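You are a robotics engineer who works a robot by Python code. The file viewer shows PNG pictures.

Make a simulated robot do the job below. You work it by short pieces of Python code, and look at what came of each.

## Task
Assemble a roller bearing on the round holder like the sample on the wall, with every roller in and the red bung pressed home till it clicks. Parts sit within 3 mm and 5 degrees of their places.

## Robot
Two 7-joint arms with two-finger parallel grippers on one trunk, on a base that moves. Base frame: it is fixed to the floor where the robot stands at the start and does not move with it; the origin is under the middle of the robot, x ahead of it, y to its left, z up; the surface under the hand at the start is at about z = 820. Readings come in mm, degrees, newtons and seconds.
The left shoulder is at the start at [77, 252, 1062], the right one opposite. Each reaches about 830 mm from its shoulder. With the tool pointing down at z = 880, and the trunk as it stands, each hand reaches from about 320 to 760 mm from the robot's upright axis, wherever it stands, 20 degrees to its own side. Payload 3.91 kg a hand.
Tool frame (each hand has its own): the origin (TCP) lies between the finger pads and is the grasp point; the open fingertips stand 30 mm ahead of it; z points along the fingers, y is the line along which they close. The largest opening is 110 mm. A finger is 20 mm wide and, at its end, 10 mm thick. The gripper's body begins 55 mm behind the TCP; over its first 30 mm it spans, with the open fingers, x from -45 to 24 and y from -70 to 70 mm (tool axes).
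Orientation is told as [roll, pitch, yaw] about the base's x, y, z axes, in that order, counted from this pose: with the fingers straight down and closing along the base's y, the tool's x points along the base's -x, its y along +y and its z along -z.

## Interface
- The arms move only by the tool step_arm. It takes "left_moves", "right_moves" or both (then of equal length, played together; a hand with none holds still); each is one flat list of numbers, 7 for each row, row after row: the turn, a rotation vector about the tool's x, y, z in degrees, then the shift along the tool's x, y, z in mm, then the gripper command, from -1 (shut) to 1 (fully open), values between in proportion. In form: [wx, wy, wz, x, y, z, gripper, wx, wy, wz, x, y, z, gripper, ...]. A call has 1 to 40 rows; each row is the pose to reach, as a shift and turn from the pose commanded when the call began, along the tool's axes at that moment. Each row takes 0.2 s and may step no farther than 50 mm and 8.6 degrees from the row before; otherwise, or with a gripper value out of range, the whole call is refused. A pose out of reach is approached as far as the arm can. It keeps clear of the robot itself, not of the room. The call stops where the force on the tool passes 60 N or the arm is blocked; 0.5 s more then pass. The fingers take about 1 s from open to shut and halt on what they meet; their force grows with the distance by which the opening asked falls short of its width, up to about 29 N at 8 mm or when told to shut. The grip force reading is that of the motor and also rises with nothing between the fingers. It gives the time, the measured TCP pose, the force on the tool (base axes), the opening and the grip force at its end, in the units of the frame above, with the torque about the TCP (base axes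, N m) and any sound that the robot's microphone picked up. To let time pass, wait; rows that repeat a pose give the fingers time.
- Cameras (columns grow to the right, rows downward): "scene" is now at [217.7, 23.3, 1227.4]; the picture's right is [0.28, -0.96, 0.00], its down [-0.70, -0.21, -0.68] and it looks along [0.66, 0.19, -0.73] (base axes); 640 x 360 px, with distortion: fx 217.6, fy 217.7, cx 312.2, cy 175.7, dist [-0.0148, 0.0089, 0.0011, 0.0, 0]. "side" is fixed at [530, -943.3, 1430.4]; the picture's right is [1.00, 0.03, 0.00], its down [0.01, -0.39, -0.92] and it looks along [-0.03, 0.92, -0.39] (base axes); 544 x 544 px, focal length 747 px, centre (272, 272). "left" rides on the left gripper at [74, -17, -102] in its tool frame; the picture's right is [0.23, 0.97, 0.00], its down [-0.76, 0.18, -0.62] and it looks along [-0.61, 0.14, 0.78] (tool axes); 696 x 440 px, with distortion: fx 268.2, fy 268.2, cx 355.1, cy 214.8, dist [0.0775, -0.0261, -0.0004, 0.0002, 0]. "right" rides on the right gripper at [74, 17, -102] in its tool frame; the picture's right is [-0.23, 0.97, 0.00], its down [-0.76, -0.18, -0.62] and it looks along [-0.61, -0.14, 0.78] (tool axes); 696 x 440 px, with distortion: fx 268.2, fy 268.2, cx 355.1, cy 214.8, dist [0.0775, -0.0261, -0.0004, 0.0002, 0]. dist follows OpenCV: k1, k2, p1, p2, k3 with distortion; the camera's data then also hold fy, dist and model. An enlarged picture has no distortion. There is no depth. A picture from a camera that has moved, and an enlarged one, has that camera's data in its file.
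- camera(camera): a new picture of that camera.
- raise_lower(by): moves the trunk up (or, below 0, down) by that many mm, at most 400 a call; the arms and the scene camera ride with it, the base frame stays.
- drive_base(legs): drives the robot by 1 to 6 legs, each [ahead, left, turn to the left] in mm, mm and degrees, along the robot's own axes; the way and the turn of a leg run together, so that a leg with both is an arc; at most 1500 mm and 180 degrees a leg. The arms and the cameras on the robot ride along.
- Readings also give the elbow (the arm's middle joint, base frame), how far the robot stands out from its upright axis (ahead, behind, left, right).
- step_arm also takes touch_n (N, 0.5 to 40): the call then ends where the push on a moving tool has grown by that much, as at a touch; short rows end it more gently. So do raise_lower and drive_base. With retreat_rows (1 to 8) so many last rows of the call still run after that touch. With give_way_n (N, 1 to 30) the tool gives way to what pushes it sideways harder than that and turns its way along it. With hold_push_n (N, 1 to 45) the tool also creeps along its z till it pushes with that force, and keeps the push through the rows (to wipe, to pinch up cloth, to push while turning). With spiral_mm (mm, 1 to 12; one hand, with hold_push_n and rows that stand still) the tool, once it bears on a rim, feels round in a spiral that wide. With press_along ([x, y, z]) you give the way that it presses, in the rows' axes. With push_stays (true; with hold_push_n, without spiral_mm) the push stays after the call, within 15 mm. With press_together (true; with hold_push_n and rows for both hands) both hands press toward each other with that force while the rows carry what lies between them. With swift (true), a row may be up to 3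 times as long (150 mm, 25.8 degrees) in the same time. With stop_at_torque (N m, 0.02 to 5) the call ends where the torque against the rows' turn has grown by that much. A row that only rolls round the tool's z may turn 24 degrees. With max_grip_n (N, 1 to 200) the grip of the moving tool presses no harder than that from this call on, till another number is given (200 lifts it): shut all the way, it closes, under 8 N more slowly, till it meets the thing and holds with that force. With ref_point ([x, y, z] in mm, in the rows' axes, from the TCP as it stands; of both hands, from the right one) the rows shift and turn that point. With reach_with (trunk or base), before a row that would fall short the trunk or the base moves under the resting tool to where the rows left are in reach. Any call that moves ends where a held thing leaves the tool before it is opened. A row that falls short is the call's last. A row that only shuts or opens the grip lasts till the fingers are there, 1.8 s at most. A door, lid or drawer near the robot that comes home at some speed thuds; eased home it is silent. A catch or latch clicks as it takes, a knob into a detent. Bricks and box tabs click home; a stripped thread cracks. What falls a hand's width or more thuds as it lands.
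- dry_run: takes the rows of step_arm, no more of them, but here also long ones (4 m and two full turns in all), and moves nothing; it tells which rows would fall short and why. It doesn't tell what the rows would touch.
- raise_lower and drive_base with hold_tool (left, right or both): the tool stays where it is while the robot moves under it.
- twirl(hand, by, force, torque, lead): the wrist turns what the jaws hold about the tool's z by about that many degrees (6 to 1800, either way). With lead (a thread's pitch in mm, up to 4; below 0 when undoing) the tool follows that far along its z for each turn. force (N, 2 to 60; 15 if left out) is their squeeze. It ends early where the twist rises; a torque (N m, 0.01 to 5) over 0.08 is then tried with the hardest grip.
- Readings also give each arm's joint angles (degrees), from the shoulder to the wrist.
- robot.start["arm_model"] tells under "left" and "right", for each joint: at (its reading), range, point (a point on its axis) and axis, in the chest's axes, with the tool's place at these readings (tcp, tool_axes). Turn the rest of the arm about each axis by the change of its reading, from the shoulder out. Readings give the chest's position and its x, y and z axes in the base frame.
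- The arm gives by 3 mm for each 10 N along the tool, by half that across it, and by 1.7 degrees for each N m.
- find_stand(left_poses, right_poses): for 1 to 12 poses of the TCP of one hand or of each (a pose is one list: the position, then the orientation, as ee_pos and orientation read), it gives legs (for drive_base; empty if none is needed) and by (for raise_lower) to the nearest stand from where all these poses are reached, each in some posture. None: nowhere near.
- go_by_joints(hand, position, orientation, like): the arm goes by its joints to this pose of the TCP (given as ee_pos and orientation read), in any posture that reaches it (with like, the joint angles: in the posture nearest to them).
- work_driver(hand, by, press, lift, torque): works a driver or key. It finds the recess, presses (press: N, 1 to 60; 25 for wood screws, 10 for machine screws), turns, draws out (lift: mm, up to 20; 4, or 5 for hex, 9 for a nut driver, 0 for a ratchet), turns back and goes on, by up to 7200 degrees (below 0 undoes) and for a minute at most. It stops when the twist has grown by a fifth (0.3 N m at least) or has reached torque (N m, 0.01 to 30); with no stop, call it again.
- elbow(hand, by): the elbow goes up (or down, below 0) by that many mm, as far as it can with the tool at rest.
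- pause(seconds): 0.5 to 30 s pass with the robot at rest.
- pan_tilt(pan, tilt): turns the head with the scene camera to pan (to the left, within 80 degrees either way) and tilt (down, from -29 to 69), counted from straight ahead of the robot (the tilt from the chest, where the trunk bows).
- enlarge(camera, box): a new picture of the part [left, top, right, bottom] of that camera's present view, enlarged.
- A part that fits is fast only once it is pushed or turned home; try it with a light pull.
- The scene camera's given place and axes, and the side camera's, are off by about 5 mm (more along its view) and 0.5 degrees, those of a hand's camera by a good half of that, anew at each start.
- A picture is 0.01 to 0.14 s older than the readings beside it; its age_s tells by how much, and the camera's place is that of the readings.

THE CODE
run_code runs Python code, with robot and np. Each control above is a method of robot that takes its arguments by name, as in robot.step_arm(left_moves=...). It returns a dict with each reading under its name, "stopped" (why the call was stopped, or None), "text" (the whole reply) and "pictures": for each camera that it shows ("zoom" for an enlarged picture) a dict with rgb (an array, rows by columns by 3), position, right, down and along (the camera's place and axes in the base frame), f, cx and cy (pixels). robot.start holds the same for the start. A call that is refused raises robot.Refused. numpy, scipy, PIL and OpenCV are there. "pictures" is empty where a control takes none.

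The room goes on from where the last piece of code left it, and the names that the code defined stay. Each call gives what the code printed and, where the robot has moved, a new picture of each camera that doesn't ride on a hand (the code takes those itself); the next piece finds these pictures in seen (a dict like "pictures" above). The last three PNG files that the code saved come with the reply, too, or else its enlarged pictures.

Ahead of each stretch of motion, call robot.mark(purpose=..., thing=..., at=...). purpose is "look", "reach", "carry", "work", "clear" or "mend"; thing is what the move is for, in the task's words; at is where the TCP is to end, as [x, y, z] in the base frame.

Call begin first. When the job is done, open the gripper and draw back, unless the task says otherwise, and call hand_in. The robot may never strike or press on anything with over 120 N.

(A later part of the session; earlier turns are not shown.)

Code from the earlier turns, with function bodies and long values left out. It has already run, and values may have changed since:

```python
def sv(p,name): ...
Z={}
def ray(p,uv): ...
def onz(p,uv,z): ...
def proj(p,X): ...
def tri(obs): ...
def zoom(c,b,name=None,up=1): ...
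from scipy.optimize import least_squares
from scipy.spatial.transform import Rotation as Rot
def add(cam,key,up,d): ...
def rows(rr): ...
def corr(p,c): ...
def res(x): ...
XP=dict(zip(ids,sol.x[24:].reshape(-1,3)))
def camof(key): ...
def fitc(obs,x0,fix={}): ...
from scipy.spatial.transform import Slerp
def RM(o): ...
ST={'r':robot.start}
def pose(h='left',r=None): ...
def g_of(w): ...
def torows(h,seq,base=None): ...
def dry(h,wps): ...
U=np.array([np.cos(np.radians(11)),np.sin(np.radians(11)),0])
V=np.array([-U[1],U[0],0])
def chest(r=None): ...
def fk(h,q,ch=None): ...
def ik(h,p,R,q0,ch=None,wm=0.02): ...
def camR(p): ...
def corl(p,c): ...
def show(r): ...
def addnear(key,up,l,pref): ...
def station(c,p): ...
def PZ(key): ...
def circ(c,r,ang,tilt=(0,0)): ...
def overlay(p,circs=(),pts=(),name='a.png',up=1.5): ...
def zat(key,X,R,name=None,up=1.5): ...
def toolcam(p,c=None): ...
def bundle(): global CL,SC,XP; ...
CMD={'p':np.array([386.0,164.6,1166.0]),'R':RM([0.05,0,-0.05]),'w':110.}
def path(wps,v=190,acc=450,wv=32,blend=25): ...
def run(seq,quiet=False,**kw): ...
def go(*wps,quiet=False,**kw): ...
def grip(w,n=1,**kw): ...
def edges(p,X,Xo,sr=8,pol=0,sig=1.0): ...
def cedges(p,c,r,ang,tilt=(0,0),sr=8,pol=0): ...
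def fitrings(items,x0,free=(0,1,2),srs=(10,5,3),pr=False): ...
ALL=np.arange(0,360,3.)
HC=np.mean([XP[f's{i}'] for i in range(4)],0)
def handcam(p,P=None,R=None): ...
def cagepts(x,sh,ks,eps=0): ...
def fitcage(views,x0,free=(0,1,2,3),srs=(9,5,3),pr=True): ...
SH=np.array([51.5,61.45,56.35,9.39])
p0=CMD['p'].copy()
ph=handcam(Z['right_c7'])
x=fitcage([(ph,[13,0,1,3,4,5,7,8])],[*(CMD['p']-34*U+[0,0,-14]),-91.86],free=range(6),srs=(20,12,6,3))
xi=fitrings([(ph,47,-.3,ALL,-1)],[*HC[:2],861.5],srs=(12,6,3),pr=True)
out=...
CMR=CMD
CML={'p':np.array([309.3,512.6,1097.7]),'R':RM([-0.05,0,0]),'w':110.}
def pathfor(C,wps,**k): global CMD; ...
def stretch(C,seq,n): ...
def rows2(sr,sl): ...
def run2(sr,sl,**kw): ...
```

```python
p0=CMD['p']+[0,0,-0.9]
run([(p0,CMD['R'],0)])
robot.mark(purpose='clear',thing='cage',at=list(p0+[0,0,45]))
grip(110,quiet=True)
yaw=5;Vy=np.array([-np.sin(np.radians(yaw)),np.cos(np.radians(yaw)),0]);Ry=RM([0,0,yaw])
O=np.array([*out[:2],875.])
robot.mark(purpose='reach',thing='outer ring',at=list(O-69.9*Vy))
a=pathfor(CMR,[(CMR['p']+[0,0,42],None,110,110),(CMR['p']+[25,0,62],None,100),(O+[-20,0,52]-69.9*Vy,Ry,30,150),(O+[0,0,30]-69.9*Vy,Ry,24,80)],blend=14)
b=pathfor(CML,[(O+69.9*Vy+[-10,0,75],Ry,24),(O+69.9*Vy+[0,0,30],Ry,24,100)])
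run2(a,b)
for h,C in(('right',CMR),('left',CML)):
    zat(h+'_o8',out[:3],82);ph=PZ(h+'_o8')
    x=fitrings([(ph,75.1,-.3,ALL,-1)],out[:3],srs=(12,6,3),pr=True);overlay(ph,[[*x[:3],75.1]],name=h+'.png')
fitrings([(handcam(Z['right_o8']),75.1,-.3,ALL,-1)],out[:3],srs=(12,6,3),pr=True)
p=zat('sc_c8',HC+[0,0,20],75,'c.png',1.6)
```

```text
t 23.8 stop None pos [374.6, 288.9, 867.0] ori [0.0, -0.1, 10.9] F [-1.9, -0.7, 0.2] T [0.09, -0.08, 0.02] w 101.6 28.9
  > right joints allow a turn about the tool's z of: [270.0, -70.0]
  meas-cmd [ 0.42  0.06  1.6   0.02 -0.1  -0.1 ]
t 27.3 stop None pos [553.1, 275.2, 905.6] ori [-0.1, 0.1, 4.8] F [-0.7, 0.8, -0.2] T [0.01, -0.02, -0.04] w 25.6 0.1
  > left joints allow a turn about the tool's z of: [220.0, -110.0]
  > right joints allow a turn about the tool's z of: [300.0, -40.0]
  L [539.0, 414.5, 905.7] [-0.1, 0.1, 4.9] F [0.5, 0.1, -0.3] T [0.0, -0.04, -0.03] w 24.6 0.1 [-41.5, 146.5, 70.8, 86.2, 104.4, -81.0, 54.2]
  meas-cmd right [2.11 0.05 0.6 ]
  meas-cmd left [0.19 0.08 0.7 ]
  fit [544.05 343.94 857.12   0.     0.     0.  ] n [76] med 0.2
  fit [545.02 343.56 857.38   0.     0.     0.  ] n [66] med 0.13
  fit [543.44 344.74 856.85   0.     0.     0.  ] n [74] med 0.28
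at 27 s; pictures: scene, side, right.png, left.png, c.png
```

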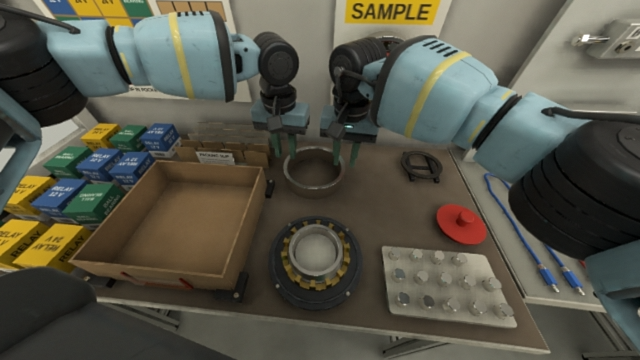

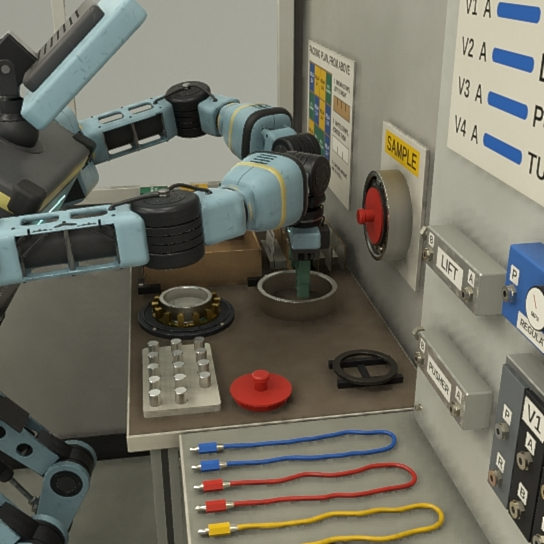

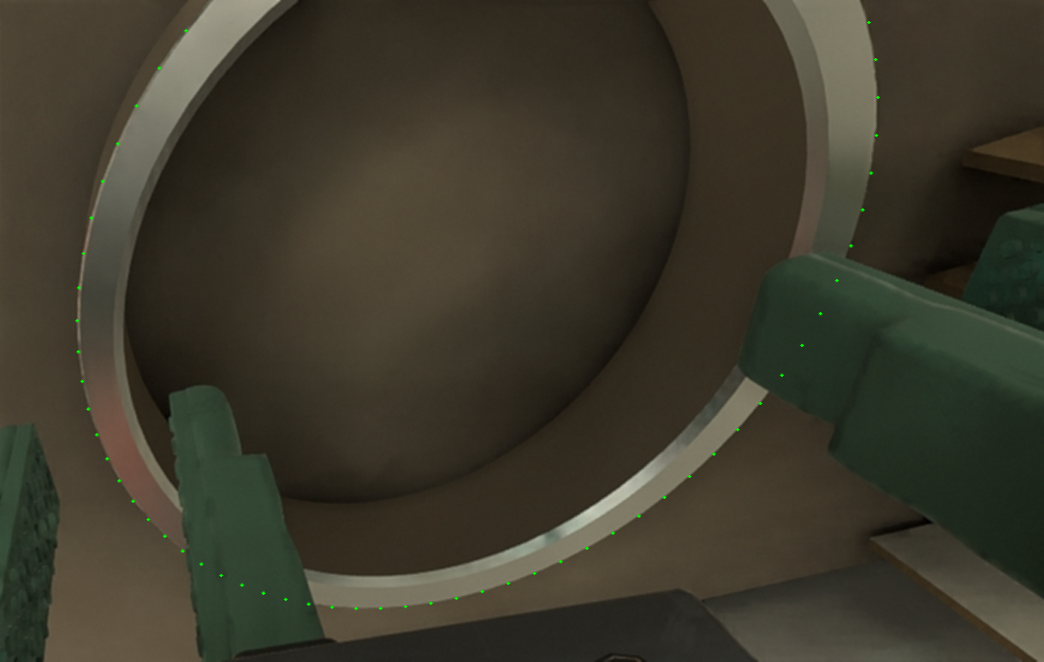

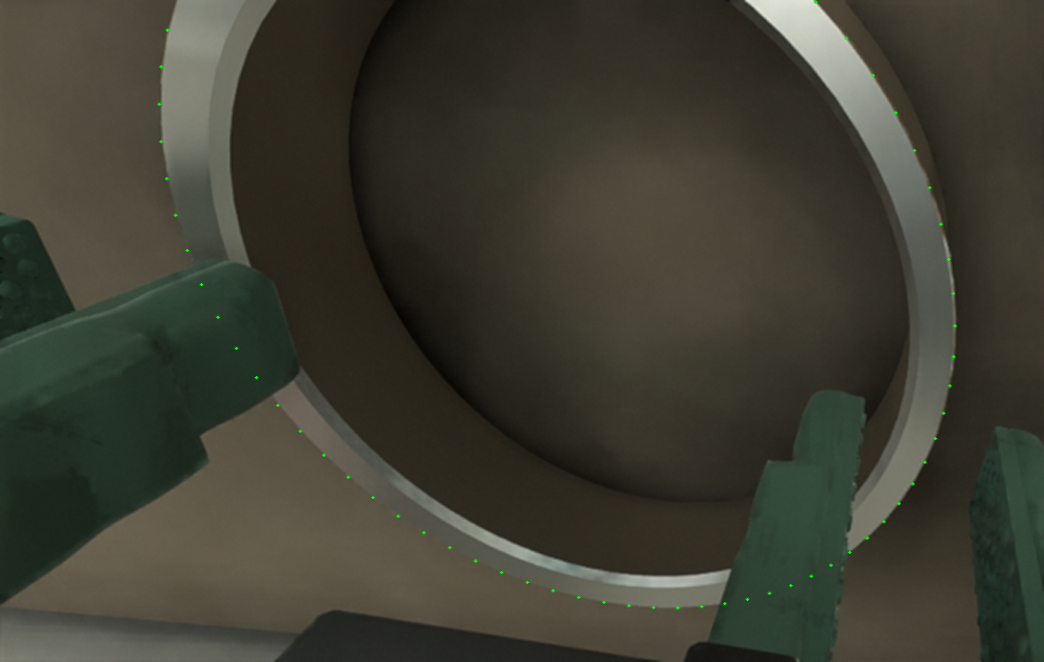

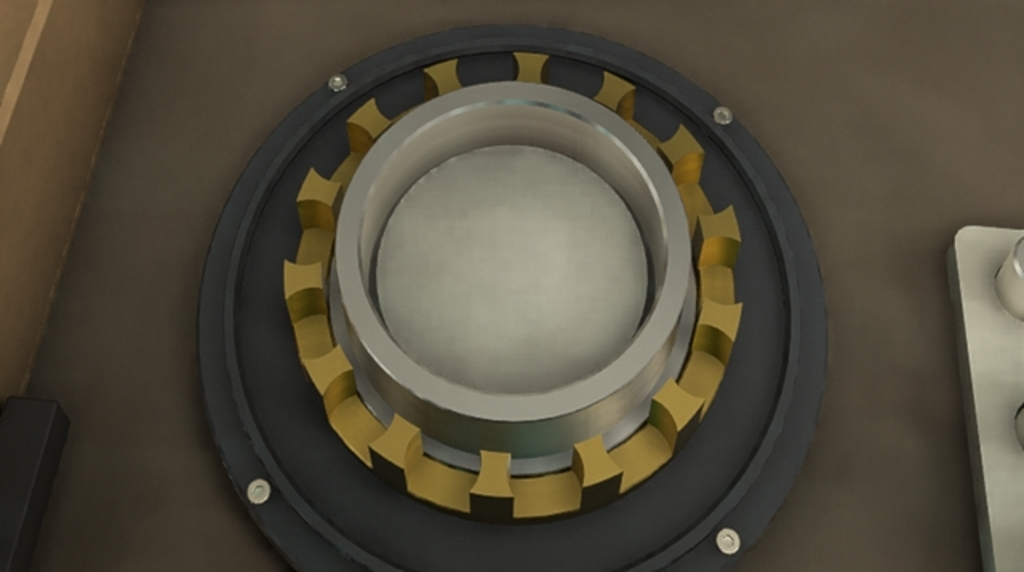

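```python
zat('side_c8',HC+[0,0,20],70)
O=np.array([543.6,344.7,874.5])
def both(wps,**k): return [pathfor(C,[(w[0]+s*69.9*Vy,Ry,*w[1:]) for w in wps],**k) for C,s in((CMR,-1),(CML,1))]
H=np.array([340.5,282.1,884.3])
a,b=both([(O,22)],v=60)
cs=[O+[0,0,55]]+[O+(H-O)*t+[0,0,50] for t in np.linspace(.1,1,10)]+[H]
t=robot.dry_run(**rows2(a+[(c-69.9*Vy,Ry,10) for c in cs],b+[(c+69.9*Vy,Ry,10) for c in cs]))['text'];print(t)
if 'every row' in t:
    run2(a,b)
    r=run2([(CMR['p'],Ry,0)],[(CML['p'],Ry,0)])
```

```text
every row is in reach
t 28.5 stop None pos [550.5, 275.0, 875.3] ori [-0.1, 0.1, 4.8] F [1.1, 0.5, 0.5] T [-0.01, -0.01, 0.01] w 22.2 0.0
  > left joints allow a turn about the tool's z of: [220.0, -110.0]
  > right joints allow a turn about the tool's z of: [300.0, -40.0]
  L [536.9, 415.8, 873.6] [-0.2, 0.1, 5.0] F [-0.2, -0.1, 0.9] T [0.02, -0.03, 0.0] w 21.5 0.1 [-43.8, 146.4, 69.0, 87.0, 102.7, -77.7, 54.9]
  meas-cmd right [ 0.81 -0.07  0.8 ]
  meas-cmd left [-0.61  1.47 -0.9 ]
t 29.0 stop None pos [550.5, 275.1, 875.4] ori [0.0, 0.1, 5.3] F [0.2, 1.1, 0.2] T [0.03, -0.03, 0.33] w 10.0 28.8
  > right_mean force: [-0.02, -0.03, 0.33]
  > left joints allow a turn about the tool's z of: [220.0, -110.0]
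  > right joints allow a turn about the tool's z of: [300.0, -40.0]
  L [537.2, 413.6, 873.7] [-0.2, 0.0, 4.6] F [0.3, -0.6, -1.1] T [-0.05, 0.01, -0.28] w 9.4 28.2 [-43.8, 146.6, 69.0, 86.9, 102.7, -77.7, 54.5]
  meas-cmd right [0.81 0.03 0.9 ]
  meas-cmd left [-0.31 -0.73 -0.8 ]
at 29 s; pictures: scene, side, 171_zoom.png
```

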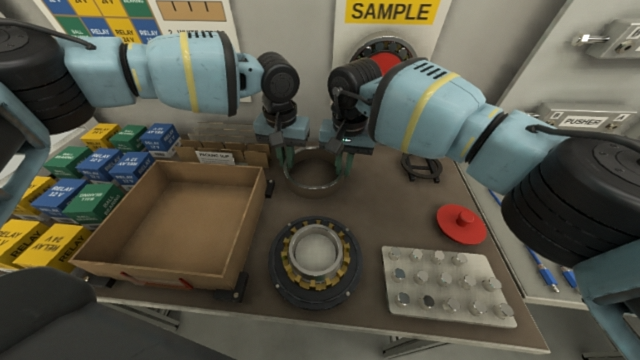

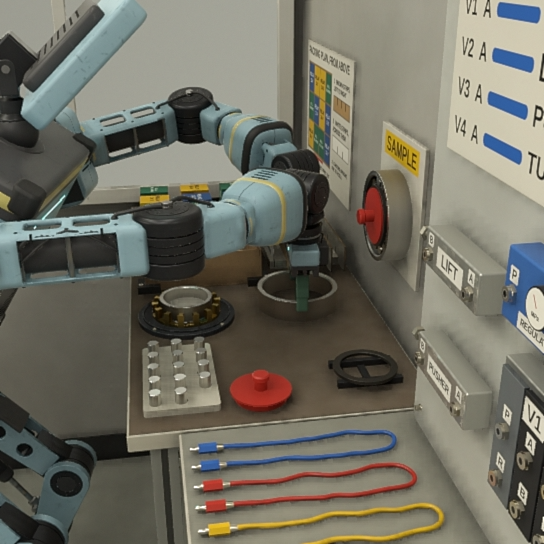

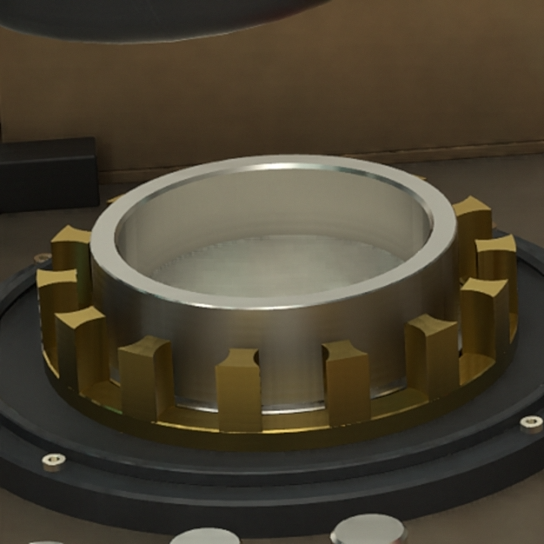

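```python
robot.mark(purpose='carry',thing='outer ring',at=list(H-69.9*Vy))
a,b=both([(O+[-4,-2,58],0,70),(H+[0,0,50],0,120),(H+[0,0,10],0,50)],acc=220,blend=20)
run2(a,b)
def concentric(tag,dz):
    o=[]
    for h in('right','left','sc'):
        zat(h+tag,HC+[0,0,35],82);ph=PZ(h+tag) if h!='right' else handcam(Z[h+tag])
        xo=fitrings([(ph,75.1,-.3,ALL,-1)],[*H[:2],867+dz],srs=(14,7,3),pr=True)
        xi=fitrings([(ph,47,-.3,ALL,-1)],[*H[:2],861],srs=(14,7,3),pr=True)
        print(h,'outer-inner',(xo-xi)[:3]);overlay(ph,[[*xo[:3],75.1],[*xi[:3],47]],name=h+'.png');o.append((xo,xi))
    return o
o=concentric('_o9',10)
```

```text
t 33.1 stop None pos [347.0, 212.5, 894.8] ori [0.1, 0.1, 5.5] F [-0.7, 4.0, -6.5] T [0.11, 0.01, 0.34] w 9.5 28.9
  > left joints allow a turn about the tool's z of: [260.0, -80.0]
  > right joints allow a turn about the tool's z of: [260.0, -80.0]
  L [335.0, 352.6, 893.2] [-0.2, -0.1, 4.5] F [1.2, -3.6, -6.5] T [-0.04, 0.0, -0.24] w 9.4 28.6 [-34.1, 142.3, 69.4, 130.8, 100.6, -73.7, 92.7]
  meas-cmd right [0.41 0.03 0.5 ]
  meas-cmd left [ 0.59  0.87 -1.1 ]
  fit [341.62 281.66 877.06   0.     0.     0.  ] n [51] med 0.47
  fit [341.29 282.44 860.64   0.     0.     0.  ] n [119] med 0.36
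right outer-inner [ 0.33 -0.79 16.42]
  fit [341.73 281.28 878.31   0.     0.     0.  ] n [51] med 0.4
  fit [341.99 281.38 862.21   0.     0.     0.  ] n [120] med 0.16
left outer-inner [-0.26 -0.1  16.1 ]
  fit [340.71 282.03 878.86   0.     0.     0.  ] n [72] med 0.6
  fit [341.33 282.46 861.09   0.     0.     0.  ] n [100] med 0.25
sc outer-inner [-0.62 -0.43 17.78]
at 33 s; pictures: scene, side, right.png, left.png, sc.png
```

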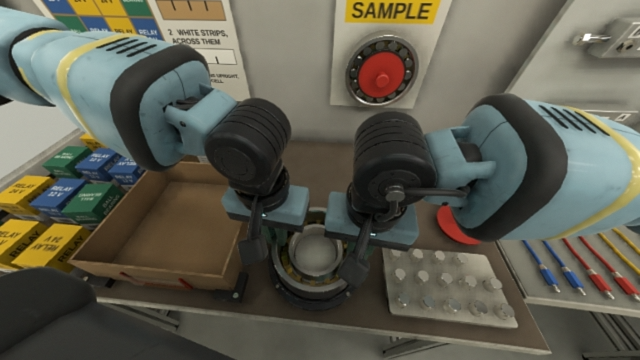

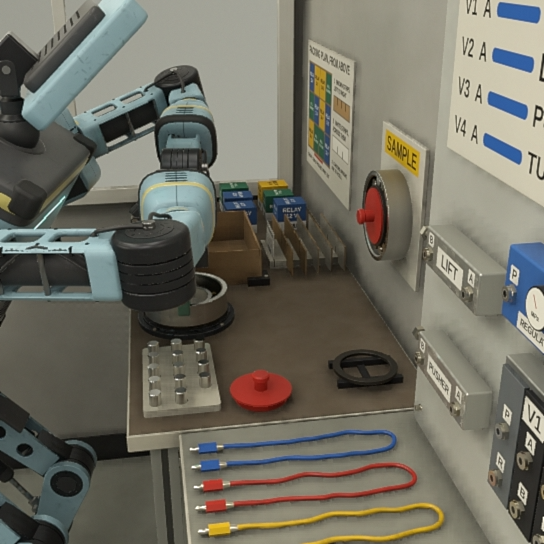

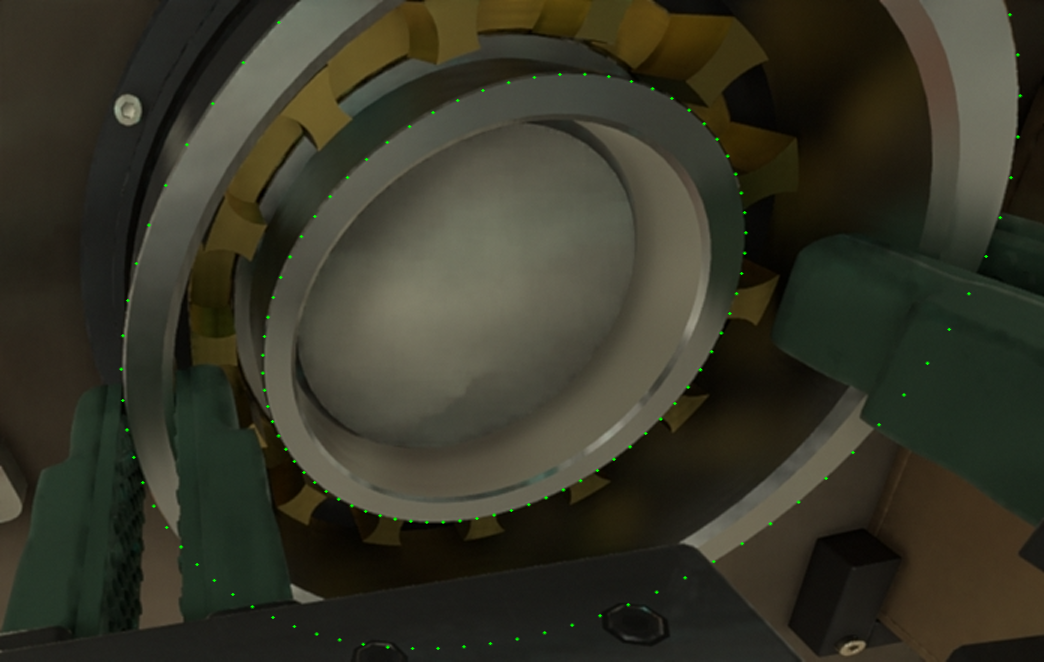

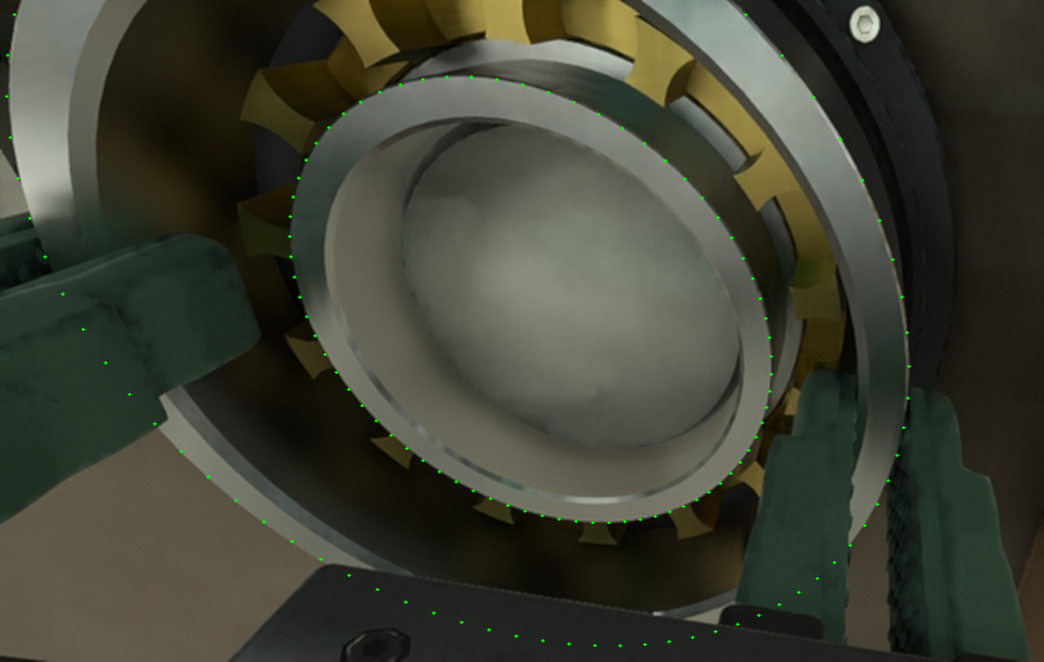

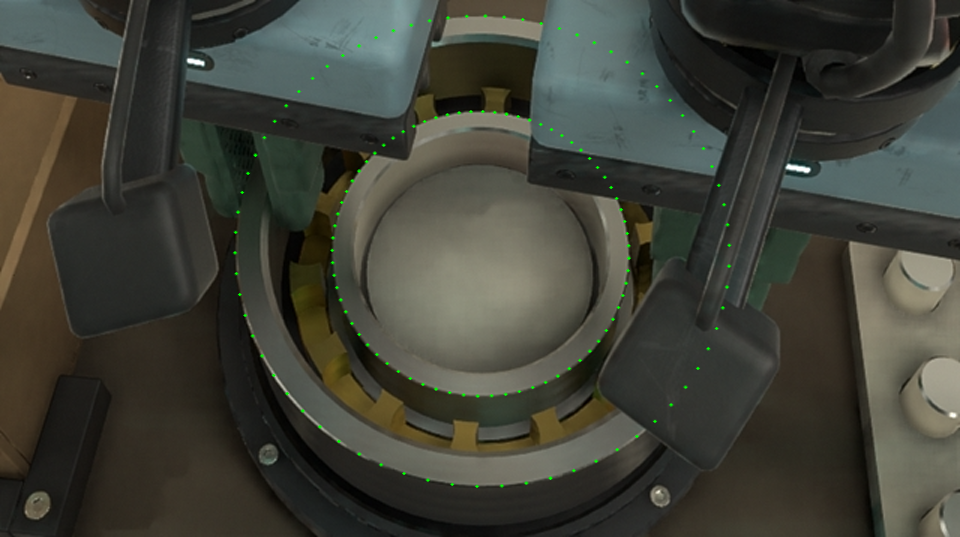

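```python
def shifted(p,d):
    q=dict(p);q['position']=p['position']+np.array(d);return q
def joint(tag,o,ri=47):
    ref=np.array([341.3,282.45,861.0]);vs=[]
    for h,(xo,xi) in zip(('right','left','sc'),o):
        ph=PZ(h+tag);xi=fitrings([(ph,ri,-.3,ALL,-1)],xi[:3],srs=(12,5,2));vs.append(shifted(ph,ref-xi[:3]))
    ps=zat('side'+tag,HC+[0,0,30],80)
    x0=ref+np.mean([(a-b)[:3] for a,b in o],0)
    x=fitrings([(p,75.1,-.3,ALL,-1) for p in vs],x0,free=range(6),srs=(6,3,2),pr=True)
    print('outer-inner',x[:3]-ref)
    x2=fitrings([(p,67.7,0,ALL,0) for p in vs],x,free=(0,1,3),srs=(3,2),pr=True)
    overlay(ps,[[*x[:3],75.1+x[3],*x[4:6]],[*ref,47]],name='a.png',up=1.8)
    return x,vs,ps
x,vs,ps=joint('_o9',o)
x,vs,ps=joint('_o9',o,46.85)
fitrings([(PZ('side_c8'),47,-.3,ALL,-1)],[341.3,282.45,861],free=(0,2,3),pr=True)
fitrings([(ps,75.1,-.3,np.arange(-140,60,2.),-1)],x[:3],free=(0,2,4,5),pr=True)
```

```text
fit [341.23 282.17 876.81   0.22  -0.02  -0.57] n [50, 49, 59] med 0.37
outer-inner [-0.07 -0.28 15.81]
  fit [341.32 282.13 876.81   0.27  -0.02  -0.57] n [51, 54, 64] med 0.27
  fit [341.23 282.17 876.76  -0.02  -0.02  -0.57] n [50, 49, 59] med 0.37
outer-inner [-0.07 -0.28 15.76]
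  fit [341.32 282.13 876.76   0.05  -0.02  -0.57] n [51, 54, 65] med 0.27
  fit [341.36 282.45 861.67  -0.12   0.     0.  ] n [119] med 0.41
  fit [341.23 282.17 877.2    0.     0.19  -0.93] n [69] med 0.18
at 33 s; pictures: a.png
```

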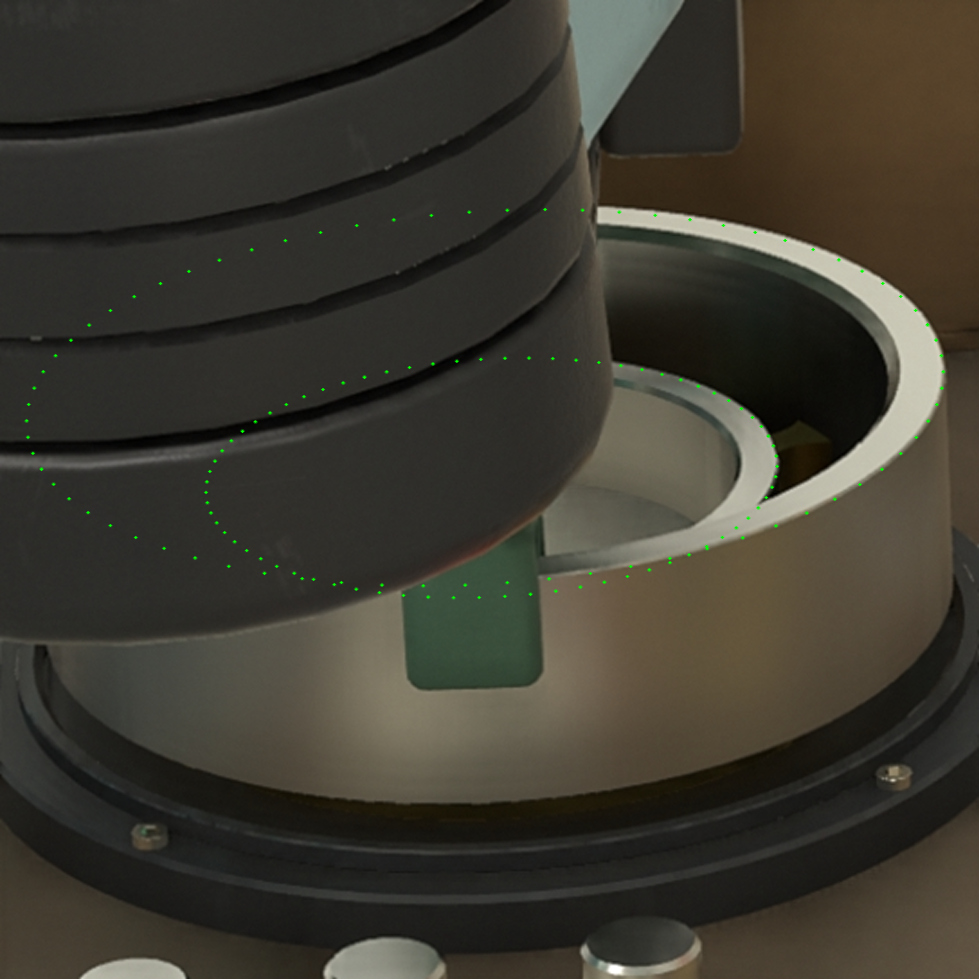

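```python
d=np.array([-0.05,0.3,-11.0])
a=pathfor(CMR,[(CMR['p']+d+0.3*Vy,None,0)],v=18);b=pathfor(CML,[(CML['p']+d-0.3*Vy,None,0)],v=18)
run2(a,b)
o=concentric('_o10',0);x,vs,ps=joint('_o10',o,46.9)
```

```text
t 34.1 stop None pos [347.7, 212.7, 884.4] ori [0.0, 0.2, 5.5] F [0.7, 0.5, -2.4] T [-0.03, 0.16, 0.42] w 9.5 28.6
  > left joints allow a turn about the tool's z of: [260.0, -80.0]
  > right joints allow a turn about the tool's z of: [260.0, -80.0]
  L [335.2, 352.0, 884.3] [-0.1, 0.0, 4.3] F [1.3, 1.1, -1.2] T [0.03, 0.09, -0.3] w 9.4 29.6 [-35.0, 142.7, 68.3, 130.7, 99.2, -72.8, 93.0]
  meas-cmd right [ 1.18 -0.36  1.1 ]
  meas-cmd left [0.82 0.26 1.  ]
  fit [341.51 282.3  866.3    0.     0.     0.  ] n [50] med 0.32
  fit [341.22 283.09 860.     0.     0.     0.  ] n [119] med 0.4
right outer-inner [ 0.29 -0.78  6.3 ]
  fit [341.71 281.   867.62   0.     0.     0.  ] n [50] med 0.45
  fit [341.91 281.25 861.62   0.     0.     0.  ] n [120] med 0.26
left outer-inner [-0.2  -0.25  6.  ]
  fit [341.03 282.12 867.84   0.     0.     0.  ] n [71] med 0.61
  fit [341.29 282.46 861.16   0.     0.     0.  ] n [98] med 0.41
sc outer-inner [-0.26 -0.35  6.69]
  fit [341.17 282.02 866.74   0.04   0.07  -0.37] n [50, 50, 55] med 0.27
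outer-inner [-0.13 -0.43  5.74]
  fit [341.25 282.01 866.74   0.07   0.07  -0.37] n [49, 56, 58] med 0.26
at 34 s; pictures: scene, side, left.png, sc.png, a.png
```

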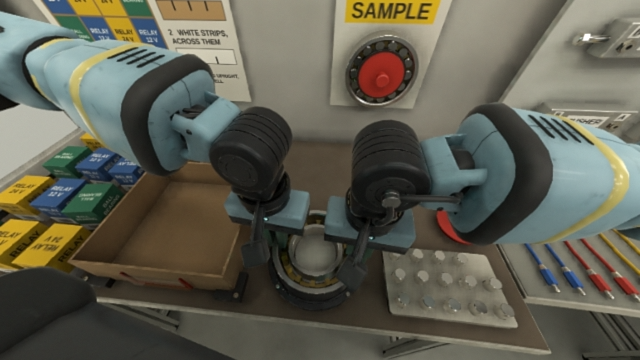

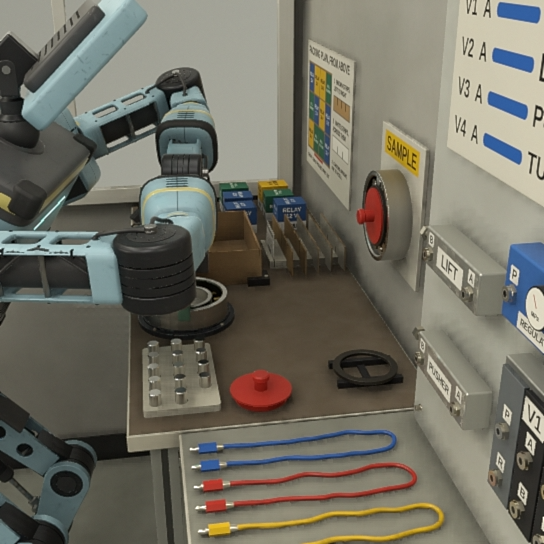

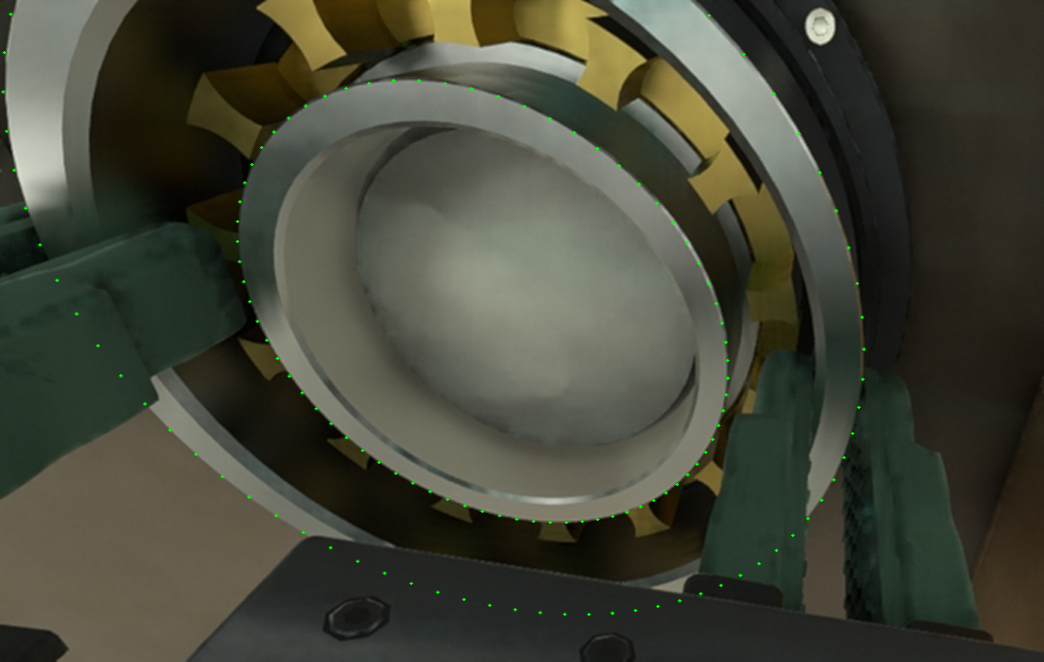

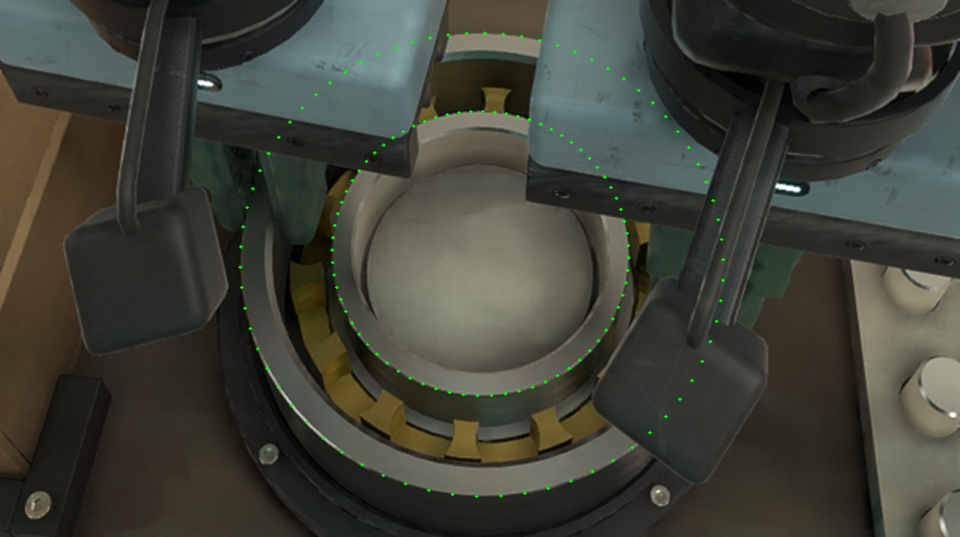

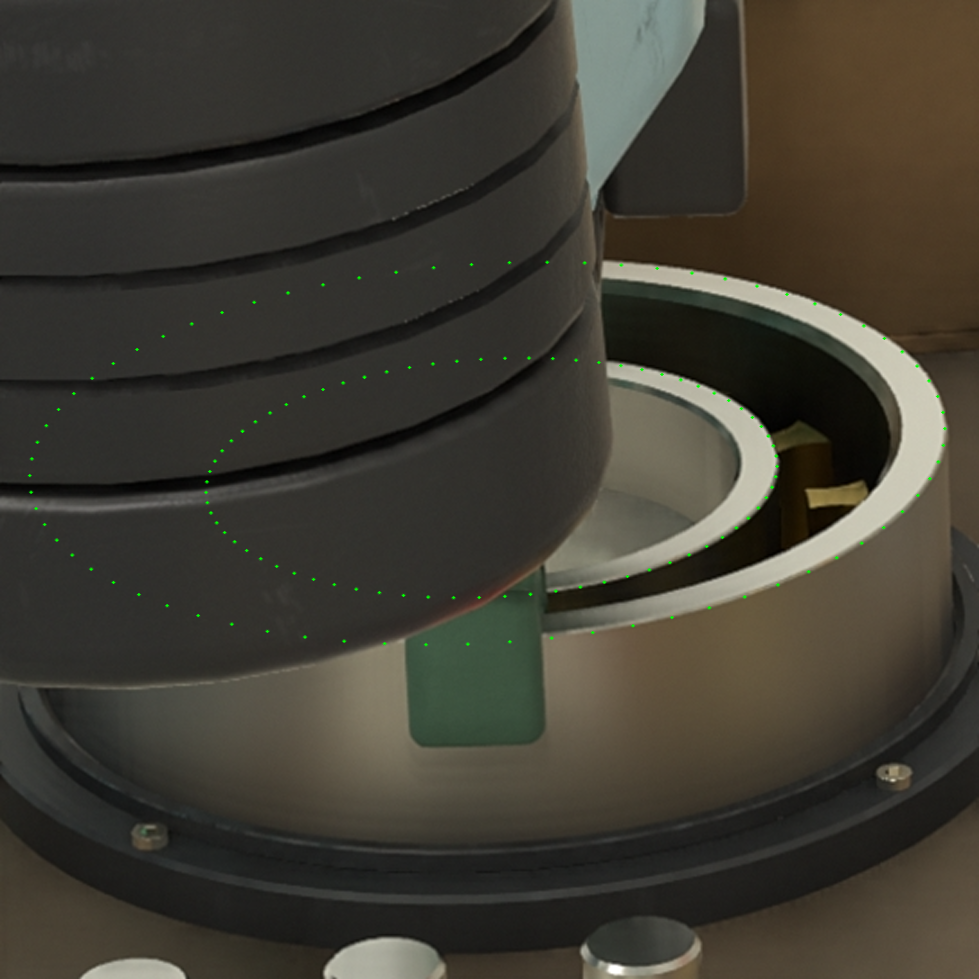

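```python
d=np.array([0.05,0.55,-0.2])
run2([(CMR['p']+d,Ry,0)],[(CML['p']+d,Ry,0)])
o=concentric('_o11',0);x,vs,ps=joint('_o11',o,46.9)
import os
for f in ['left.png','sc.png','right.png']: os.remove(f)
```

```text
t 34.5 stop None pos [347.7, 212.7, 884.4] ori [0.0, 0.2, 5.5] F [-0.6, 1.8, -0.4] T [0.02, 0.0, 0.37] w 9.5 28.6
  > left joints allow a turn about the tool's z of: [260.0, -80.0]
  > right joints allow a turn about the tool's z of: [260.0, -80.0]
  L [335.2, 352.0, 884.3] [-0.1, 0.0, 4.3] F [0.5, -2.6, -4.6] T [0.04, 0.04, -0.29] w 9.3 29.3 [-35.0, 142.6, 68.3, 130.7, 99.2, -72.8, 93.0]
  meas-cmd right [ 1.13 -0.91  1.3 ]
  meas-cmd left [ 0.77 -0.29  1.2 ]
  fit [341.54 282.87 866.1    0.     0.     0.  ] n [53] med 0.29
  fit [341.27 283.66 859.8    0.     0.     0.  ] n [119] med 0.36
right outer-inner [ 0.27 -0.79  6.3 ]
  fit [341.77 281.13 867.56   0.     0.     0.  ] n [49] med 0.41
  fit [341.91 281.36 861.5    0.     0.     0.  ] n [120] med 0.23
left outer-inner [-0.14 -0.22  6.05]
  fit [341.15 281.99 867.61   0.     0.     0.  ] n [71] med 0.52
  fit [341.29 282.31 861.23   0.     0.     0.  ] n [93] med 0.4
sc outer-inner [-0.14 -0.32  6.37]
  fit [341.12 282.01 866.79  -0.02   0.07  -0.37] n [50, 51, 52] med 0.27
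outer-inner [-0.18 -0.44  5.79]
  fit [341.22 281.99 866.79   0.03   0.07  -0.37] n [50, 55, 61] med 0.3
at 35 s; pictures: scene, side, a.png
```

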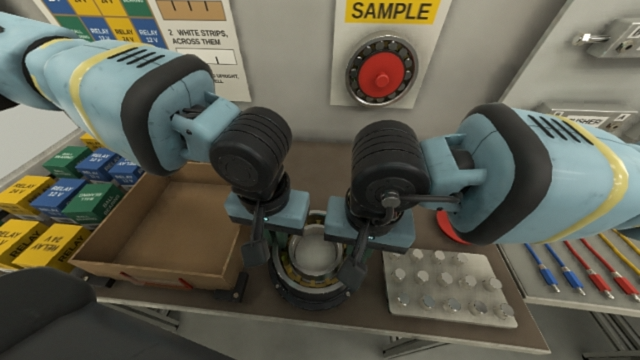

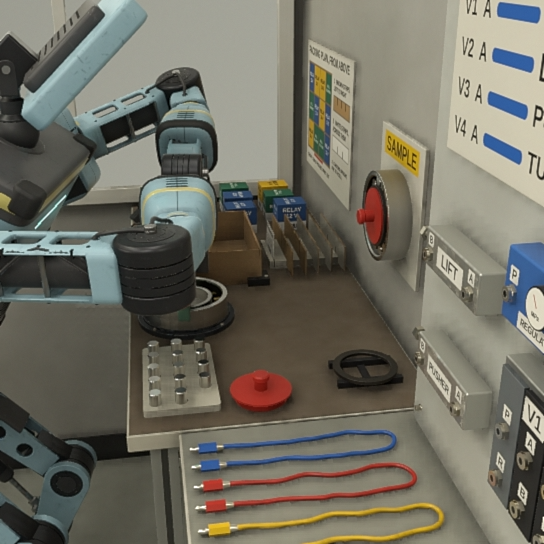

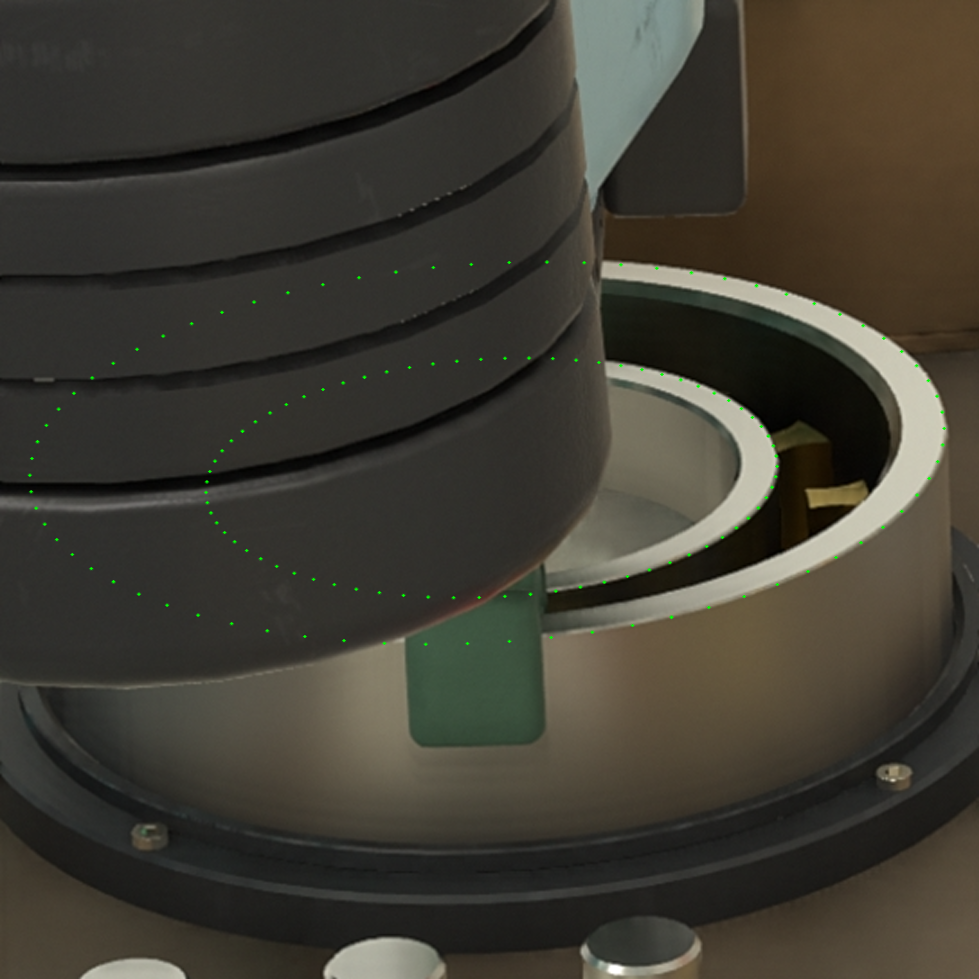

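```python
robot.mark(purpose='clear',thing='outer ring',at=list(CMR['p']+[0,0,30]))
run2([(CMR['p'],Ry,18)]*2,[(CML['p'],Ry,18)]*2)
r=ST['r']
if 14<r['right_gripper_width']<23 and 14<r['left_gripper_width']<23:
    X=XP['r20']+[-.5,.2,-.5]
    robot.mark(purpose='reach',thing='roller',at=list(X+[0,0,24]))
    a=pathfor(CMR,[(CMR['p']+[0,0,32],None,18,70),(X+[0,0,62],None,28,150),(X+[0,0,40],None,28,70)],blend=14)
    b=pathfor(CML,[(CML['p']+[0,0,85],None,18,110),([330,520,1020],None,18)],blend=25)
    run2(a,b)
    zat('right_r0',X,30);ph=handcam(Z['right_r0'])
    x=fitrings([(ph,8,0,ALL,0)],X,srs=(14,7,3),free=(0,1),pr=True)
    overlay(ph,[[*x[:3],8],[*(x[:3]-[0,0,1]),9]],name='a.png')
    p=zat('sc_c12',HC+[0,0,25],82,'b.png',1.6)
    p=zat('right_tray12',XP['r11'],70,'c.png')
```

```text
t 35.7 stop None pos [348.0, 212.8, 884.5] ori [0.0, 0.3, 5.3] F [-0.5, 0.0, 0.9] T [0.02, 0.0, 0.0] w 17.5 0.0
  > right_mean force: [-0.18, 0.12, -1.51]
  > left joints allow a turn about the tool's z of: [260.0, -80.0]
  > right joints allow a turn about the tool's z of: [260.0, -80.0]
  L [335.5, 352.1, 884.3] [0.0, 0.1, 4.3] F [-0.4, 0.7, 0.5] T [-0.01, -0.01, -0.01] w 17.4 0.1 [-35.0, 142.6, 68.2, 130.6, 99.3, -72.7, 92.6]
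  meas-cmd right [ 1.43 -0.81  1.4 ]
  meas-cmd left [ 1.07 -0.19  1.2 ]
t 38.3 stop None pos [380.6, 143.1, 886.9] ori [0.2, -0.1, 5.0] F [-0.6, -1.2, -0.1] T [-0.02, 0.0, 0.02] w 28.6 0.0
  > left joints allow a turn about the tool's z of: [240.0, -110.0]
  > right joints allow a turn about the tool's z of: [270.0, -70.0]
  L [329.8, 520.2, 1018.7] [-0.2, 0.2, 4.7] F [0.2, 1.3, -0.4] T [0.04, 0.0, 0.03] w 17.4 0.1 [-18.4, 111.1, 75.5, 128.1, 114.9, -98.9, 64.1]
  meas-cmd right [-0.26 -0.9  -0.88]
  meas-cmd left [-0.2  0.2 -1.3]
  fit [381.15 144.21 847.78   0.     0.     0.  ] n [118] med 0.61
at 38 s; pictures: scene, side, a.png, b.png, c.png
```

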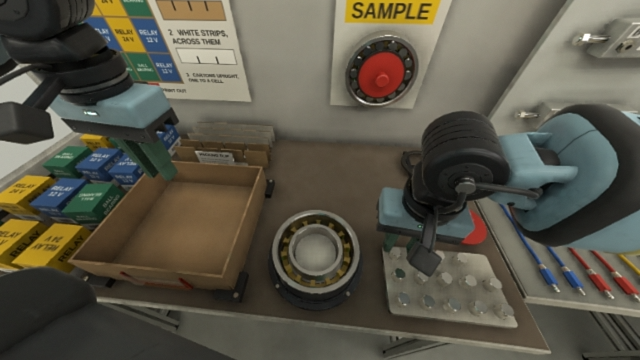

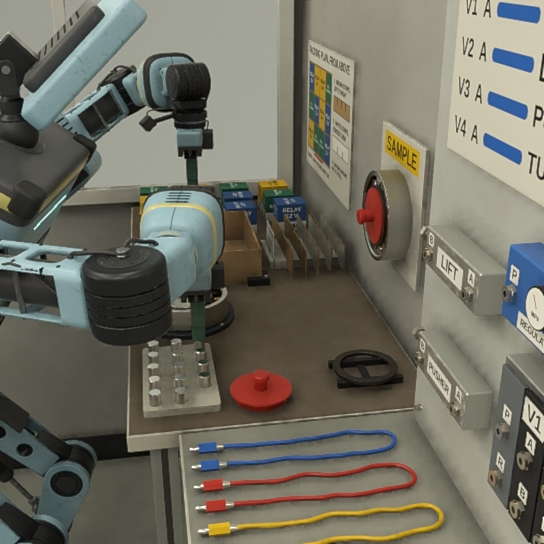

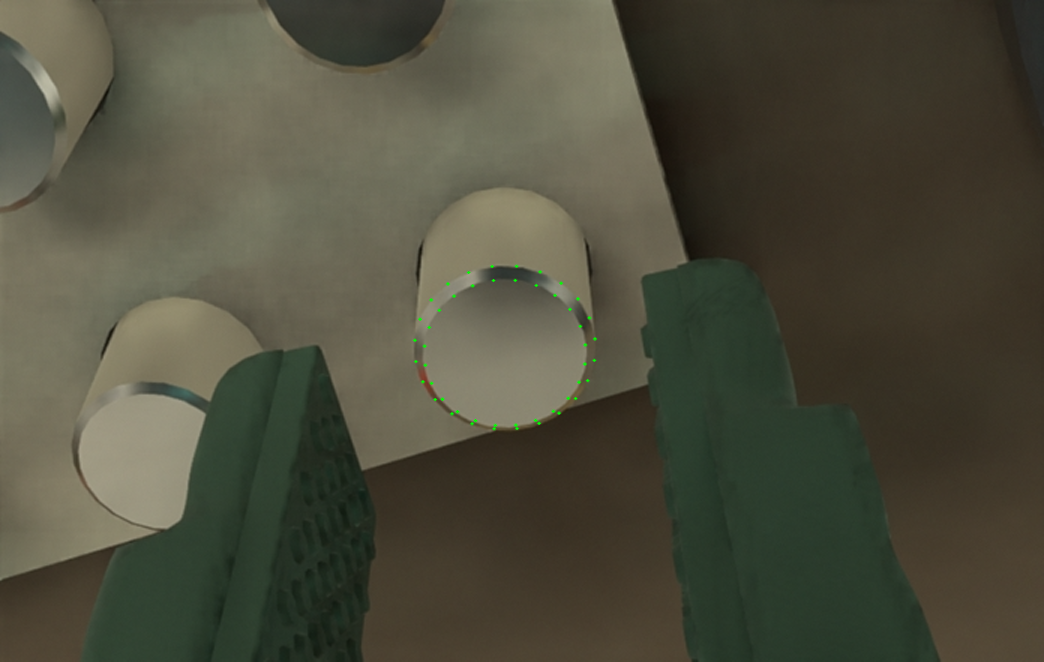

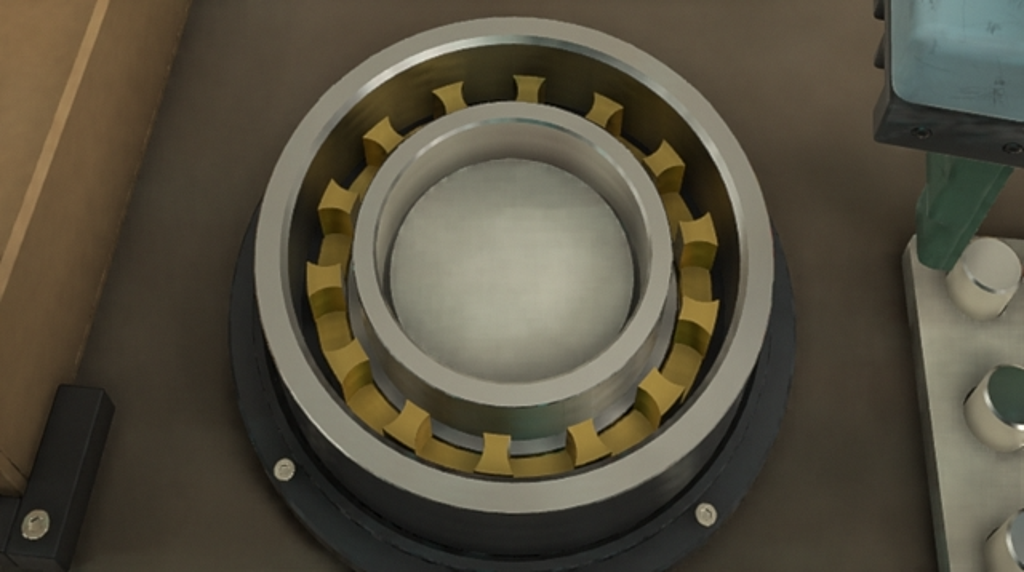

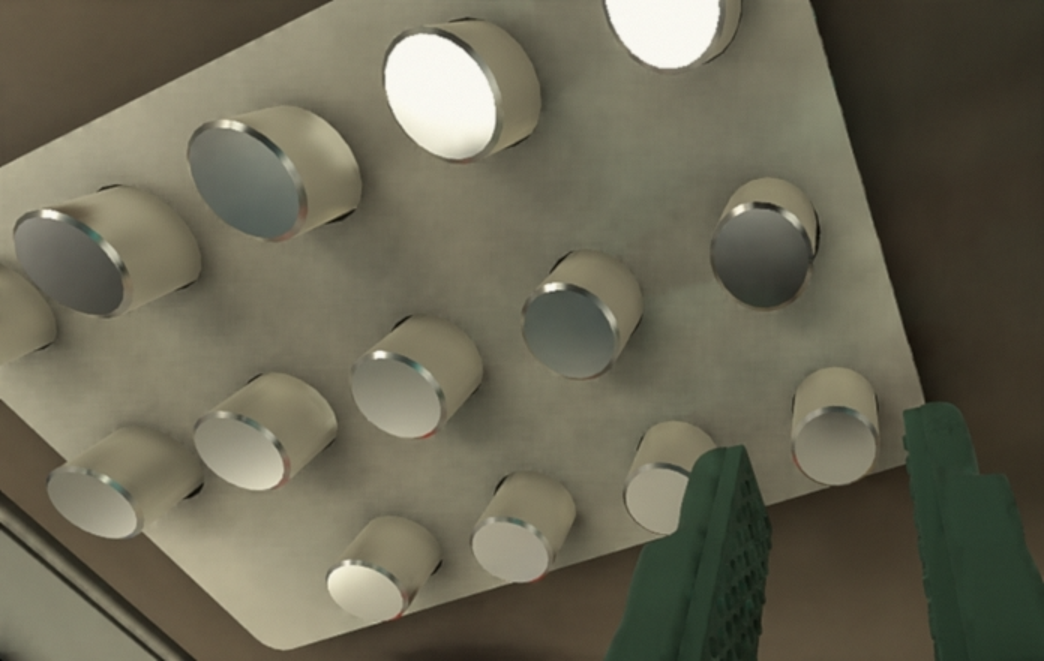

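```python
p=PZ('sc_c12')
xi=fitrings([(p,46.9,-.3,ALL,-1)],[341.3,282.4,861],srs=(6,3,2),pr=True)
xo=fitrings([(p,75.2,-.3,ALL,-1),(p,67.8,0,ALL,0)],[341.3,282,xi[2]+6],free=(0,1,3),srs=(4,2),pr=True)
xg=fitcage([(p,range(14))],[341.3,282.3,xi[2]-9,-91.8],free=(0,1,3),srs=(5,3,2))
ph=handcam(Z['right_tray12']);ks=['r20','r10','r11','r12','r13','r14','r22','r23','r01','r02','r03']
uv=np.array([proj(ph,fitrings([(ph,7.9,0,ALL,0)],XP[k]+[0,.3,-.5],free=(0,1),srs=(6,3,2))[:3])[0] for k in ks])
s=least_squares(lambda d:(proj(ph,np.array([XP[k] for k in ks])+d)-uv).ravel(),np.zeros(3));print('tray in cmd frame',s.x,np.abs(s.fun).max())
TOFF=s.x.copy()
def pocket(k,c,phi): a=np.radians(phi+(k+.5)*360/14);return np.array([c[0]+56.35*np.cos(a),c[1]+56.35*np.sin(a),0])
X=XP['r20']+TOFF
go((X+[0,0,23.5],None,28),v=60)
r=grip(0)
if 16<r['right_gripper_width']<19.5:
    T=pocket(1,xg,xg[3])+[0,0,922]
    robot.mark(purpose='carry',thing='roller',at=list(T-[0,0,24]))
    go((CMD['p']+[0,0,58],None,0,110),(T+[0,0,8],None,0,170),(T,None,0,60),blend=22)
    zat('right_rh',CMD['p']+[0,0,-36],22);ph=handcam(Z['right_rh'])
    overlay(ph,[[*(CMD['p']-[0,0,23.5]),7.9],[*(CMD['p']-[0,0,48.5]),9]],name='a.png')
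    zat('right_as',HC+[0,0,28],78);ph=handcam(Z['right_as'])
    overlay(ph,[[*xi[:3],46.9],[*xo[:3],75.2]],cagepts(xg,SH,range(14)),name='b.png')
    zat('sc_rh',CMD['p']+[0,0,-45],30,'c.png')
```

```text
fit [341.29 282.46 861.29   0.     0.     0.  ] n [119] med 0.18
  fit [341.53 282.2  867.29   0.04   0.     0.  ] n [120, 117] med 0.22
  cage [341.53 282.18 852.29 -91.79   0.     0.    51.5   61.45  56.35   9.39] n 247 med 0.25
tray in cmd frame [-0.48  0.74  0.12] 1.8868713515627746
t 39.1 stop None pos [380.5, 144.5, 872.6] ori [0.3, -0.1, 5.0] F [-0.4, -0.8, -0.4] T [0.01, -0.03, 0.0] w 28.6 0.0
  > right joints allow a turn about the tool's z of: [270.0, -70.0]
  meas-cmd [-0.38 -0.04  0.7   0.31 -0.07  0.  ]
t 39.6 stop None pos [380.5, 144.6, 872.5] ori [0.3, -0.1, 5.0] F [-0.4, 0.9, 0.0] T [-0.01, -0.02, 0.0] w 16.4 29.0
  > right_mean force: [-0.34, 0.13, 0.08]
  > right joints allow a turn about the tool's z of: [270.0, -70.0]
  meas-cmd [-0.38  0.06  0.6   0.31 -0.07  0.  ]
t 41.7 stop None pos [376.4, 237.2, 922.3] ori [0.1, 0.2, 5.0] F [0.5, -1.6, -0.8] T [0.01, 0.0, 0.0] w 16.4 29.0
  > right joints allow a turn about the tool's z of: [280.0, -80.0]
  meas-cmd [ 1.13  0.16  0.3   0.08  0.21 -0.  ]
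at 42 s; pictures: scene, side, a.png, b.png, c.png
```

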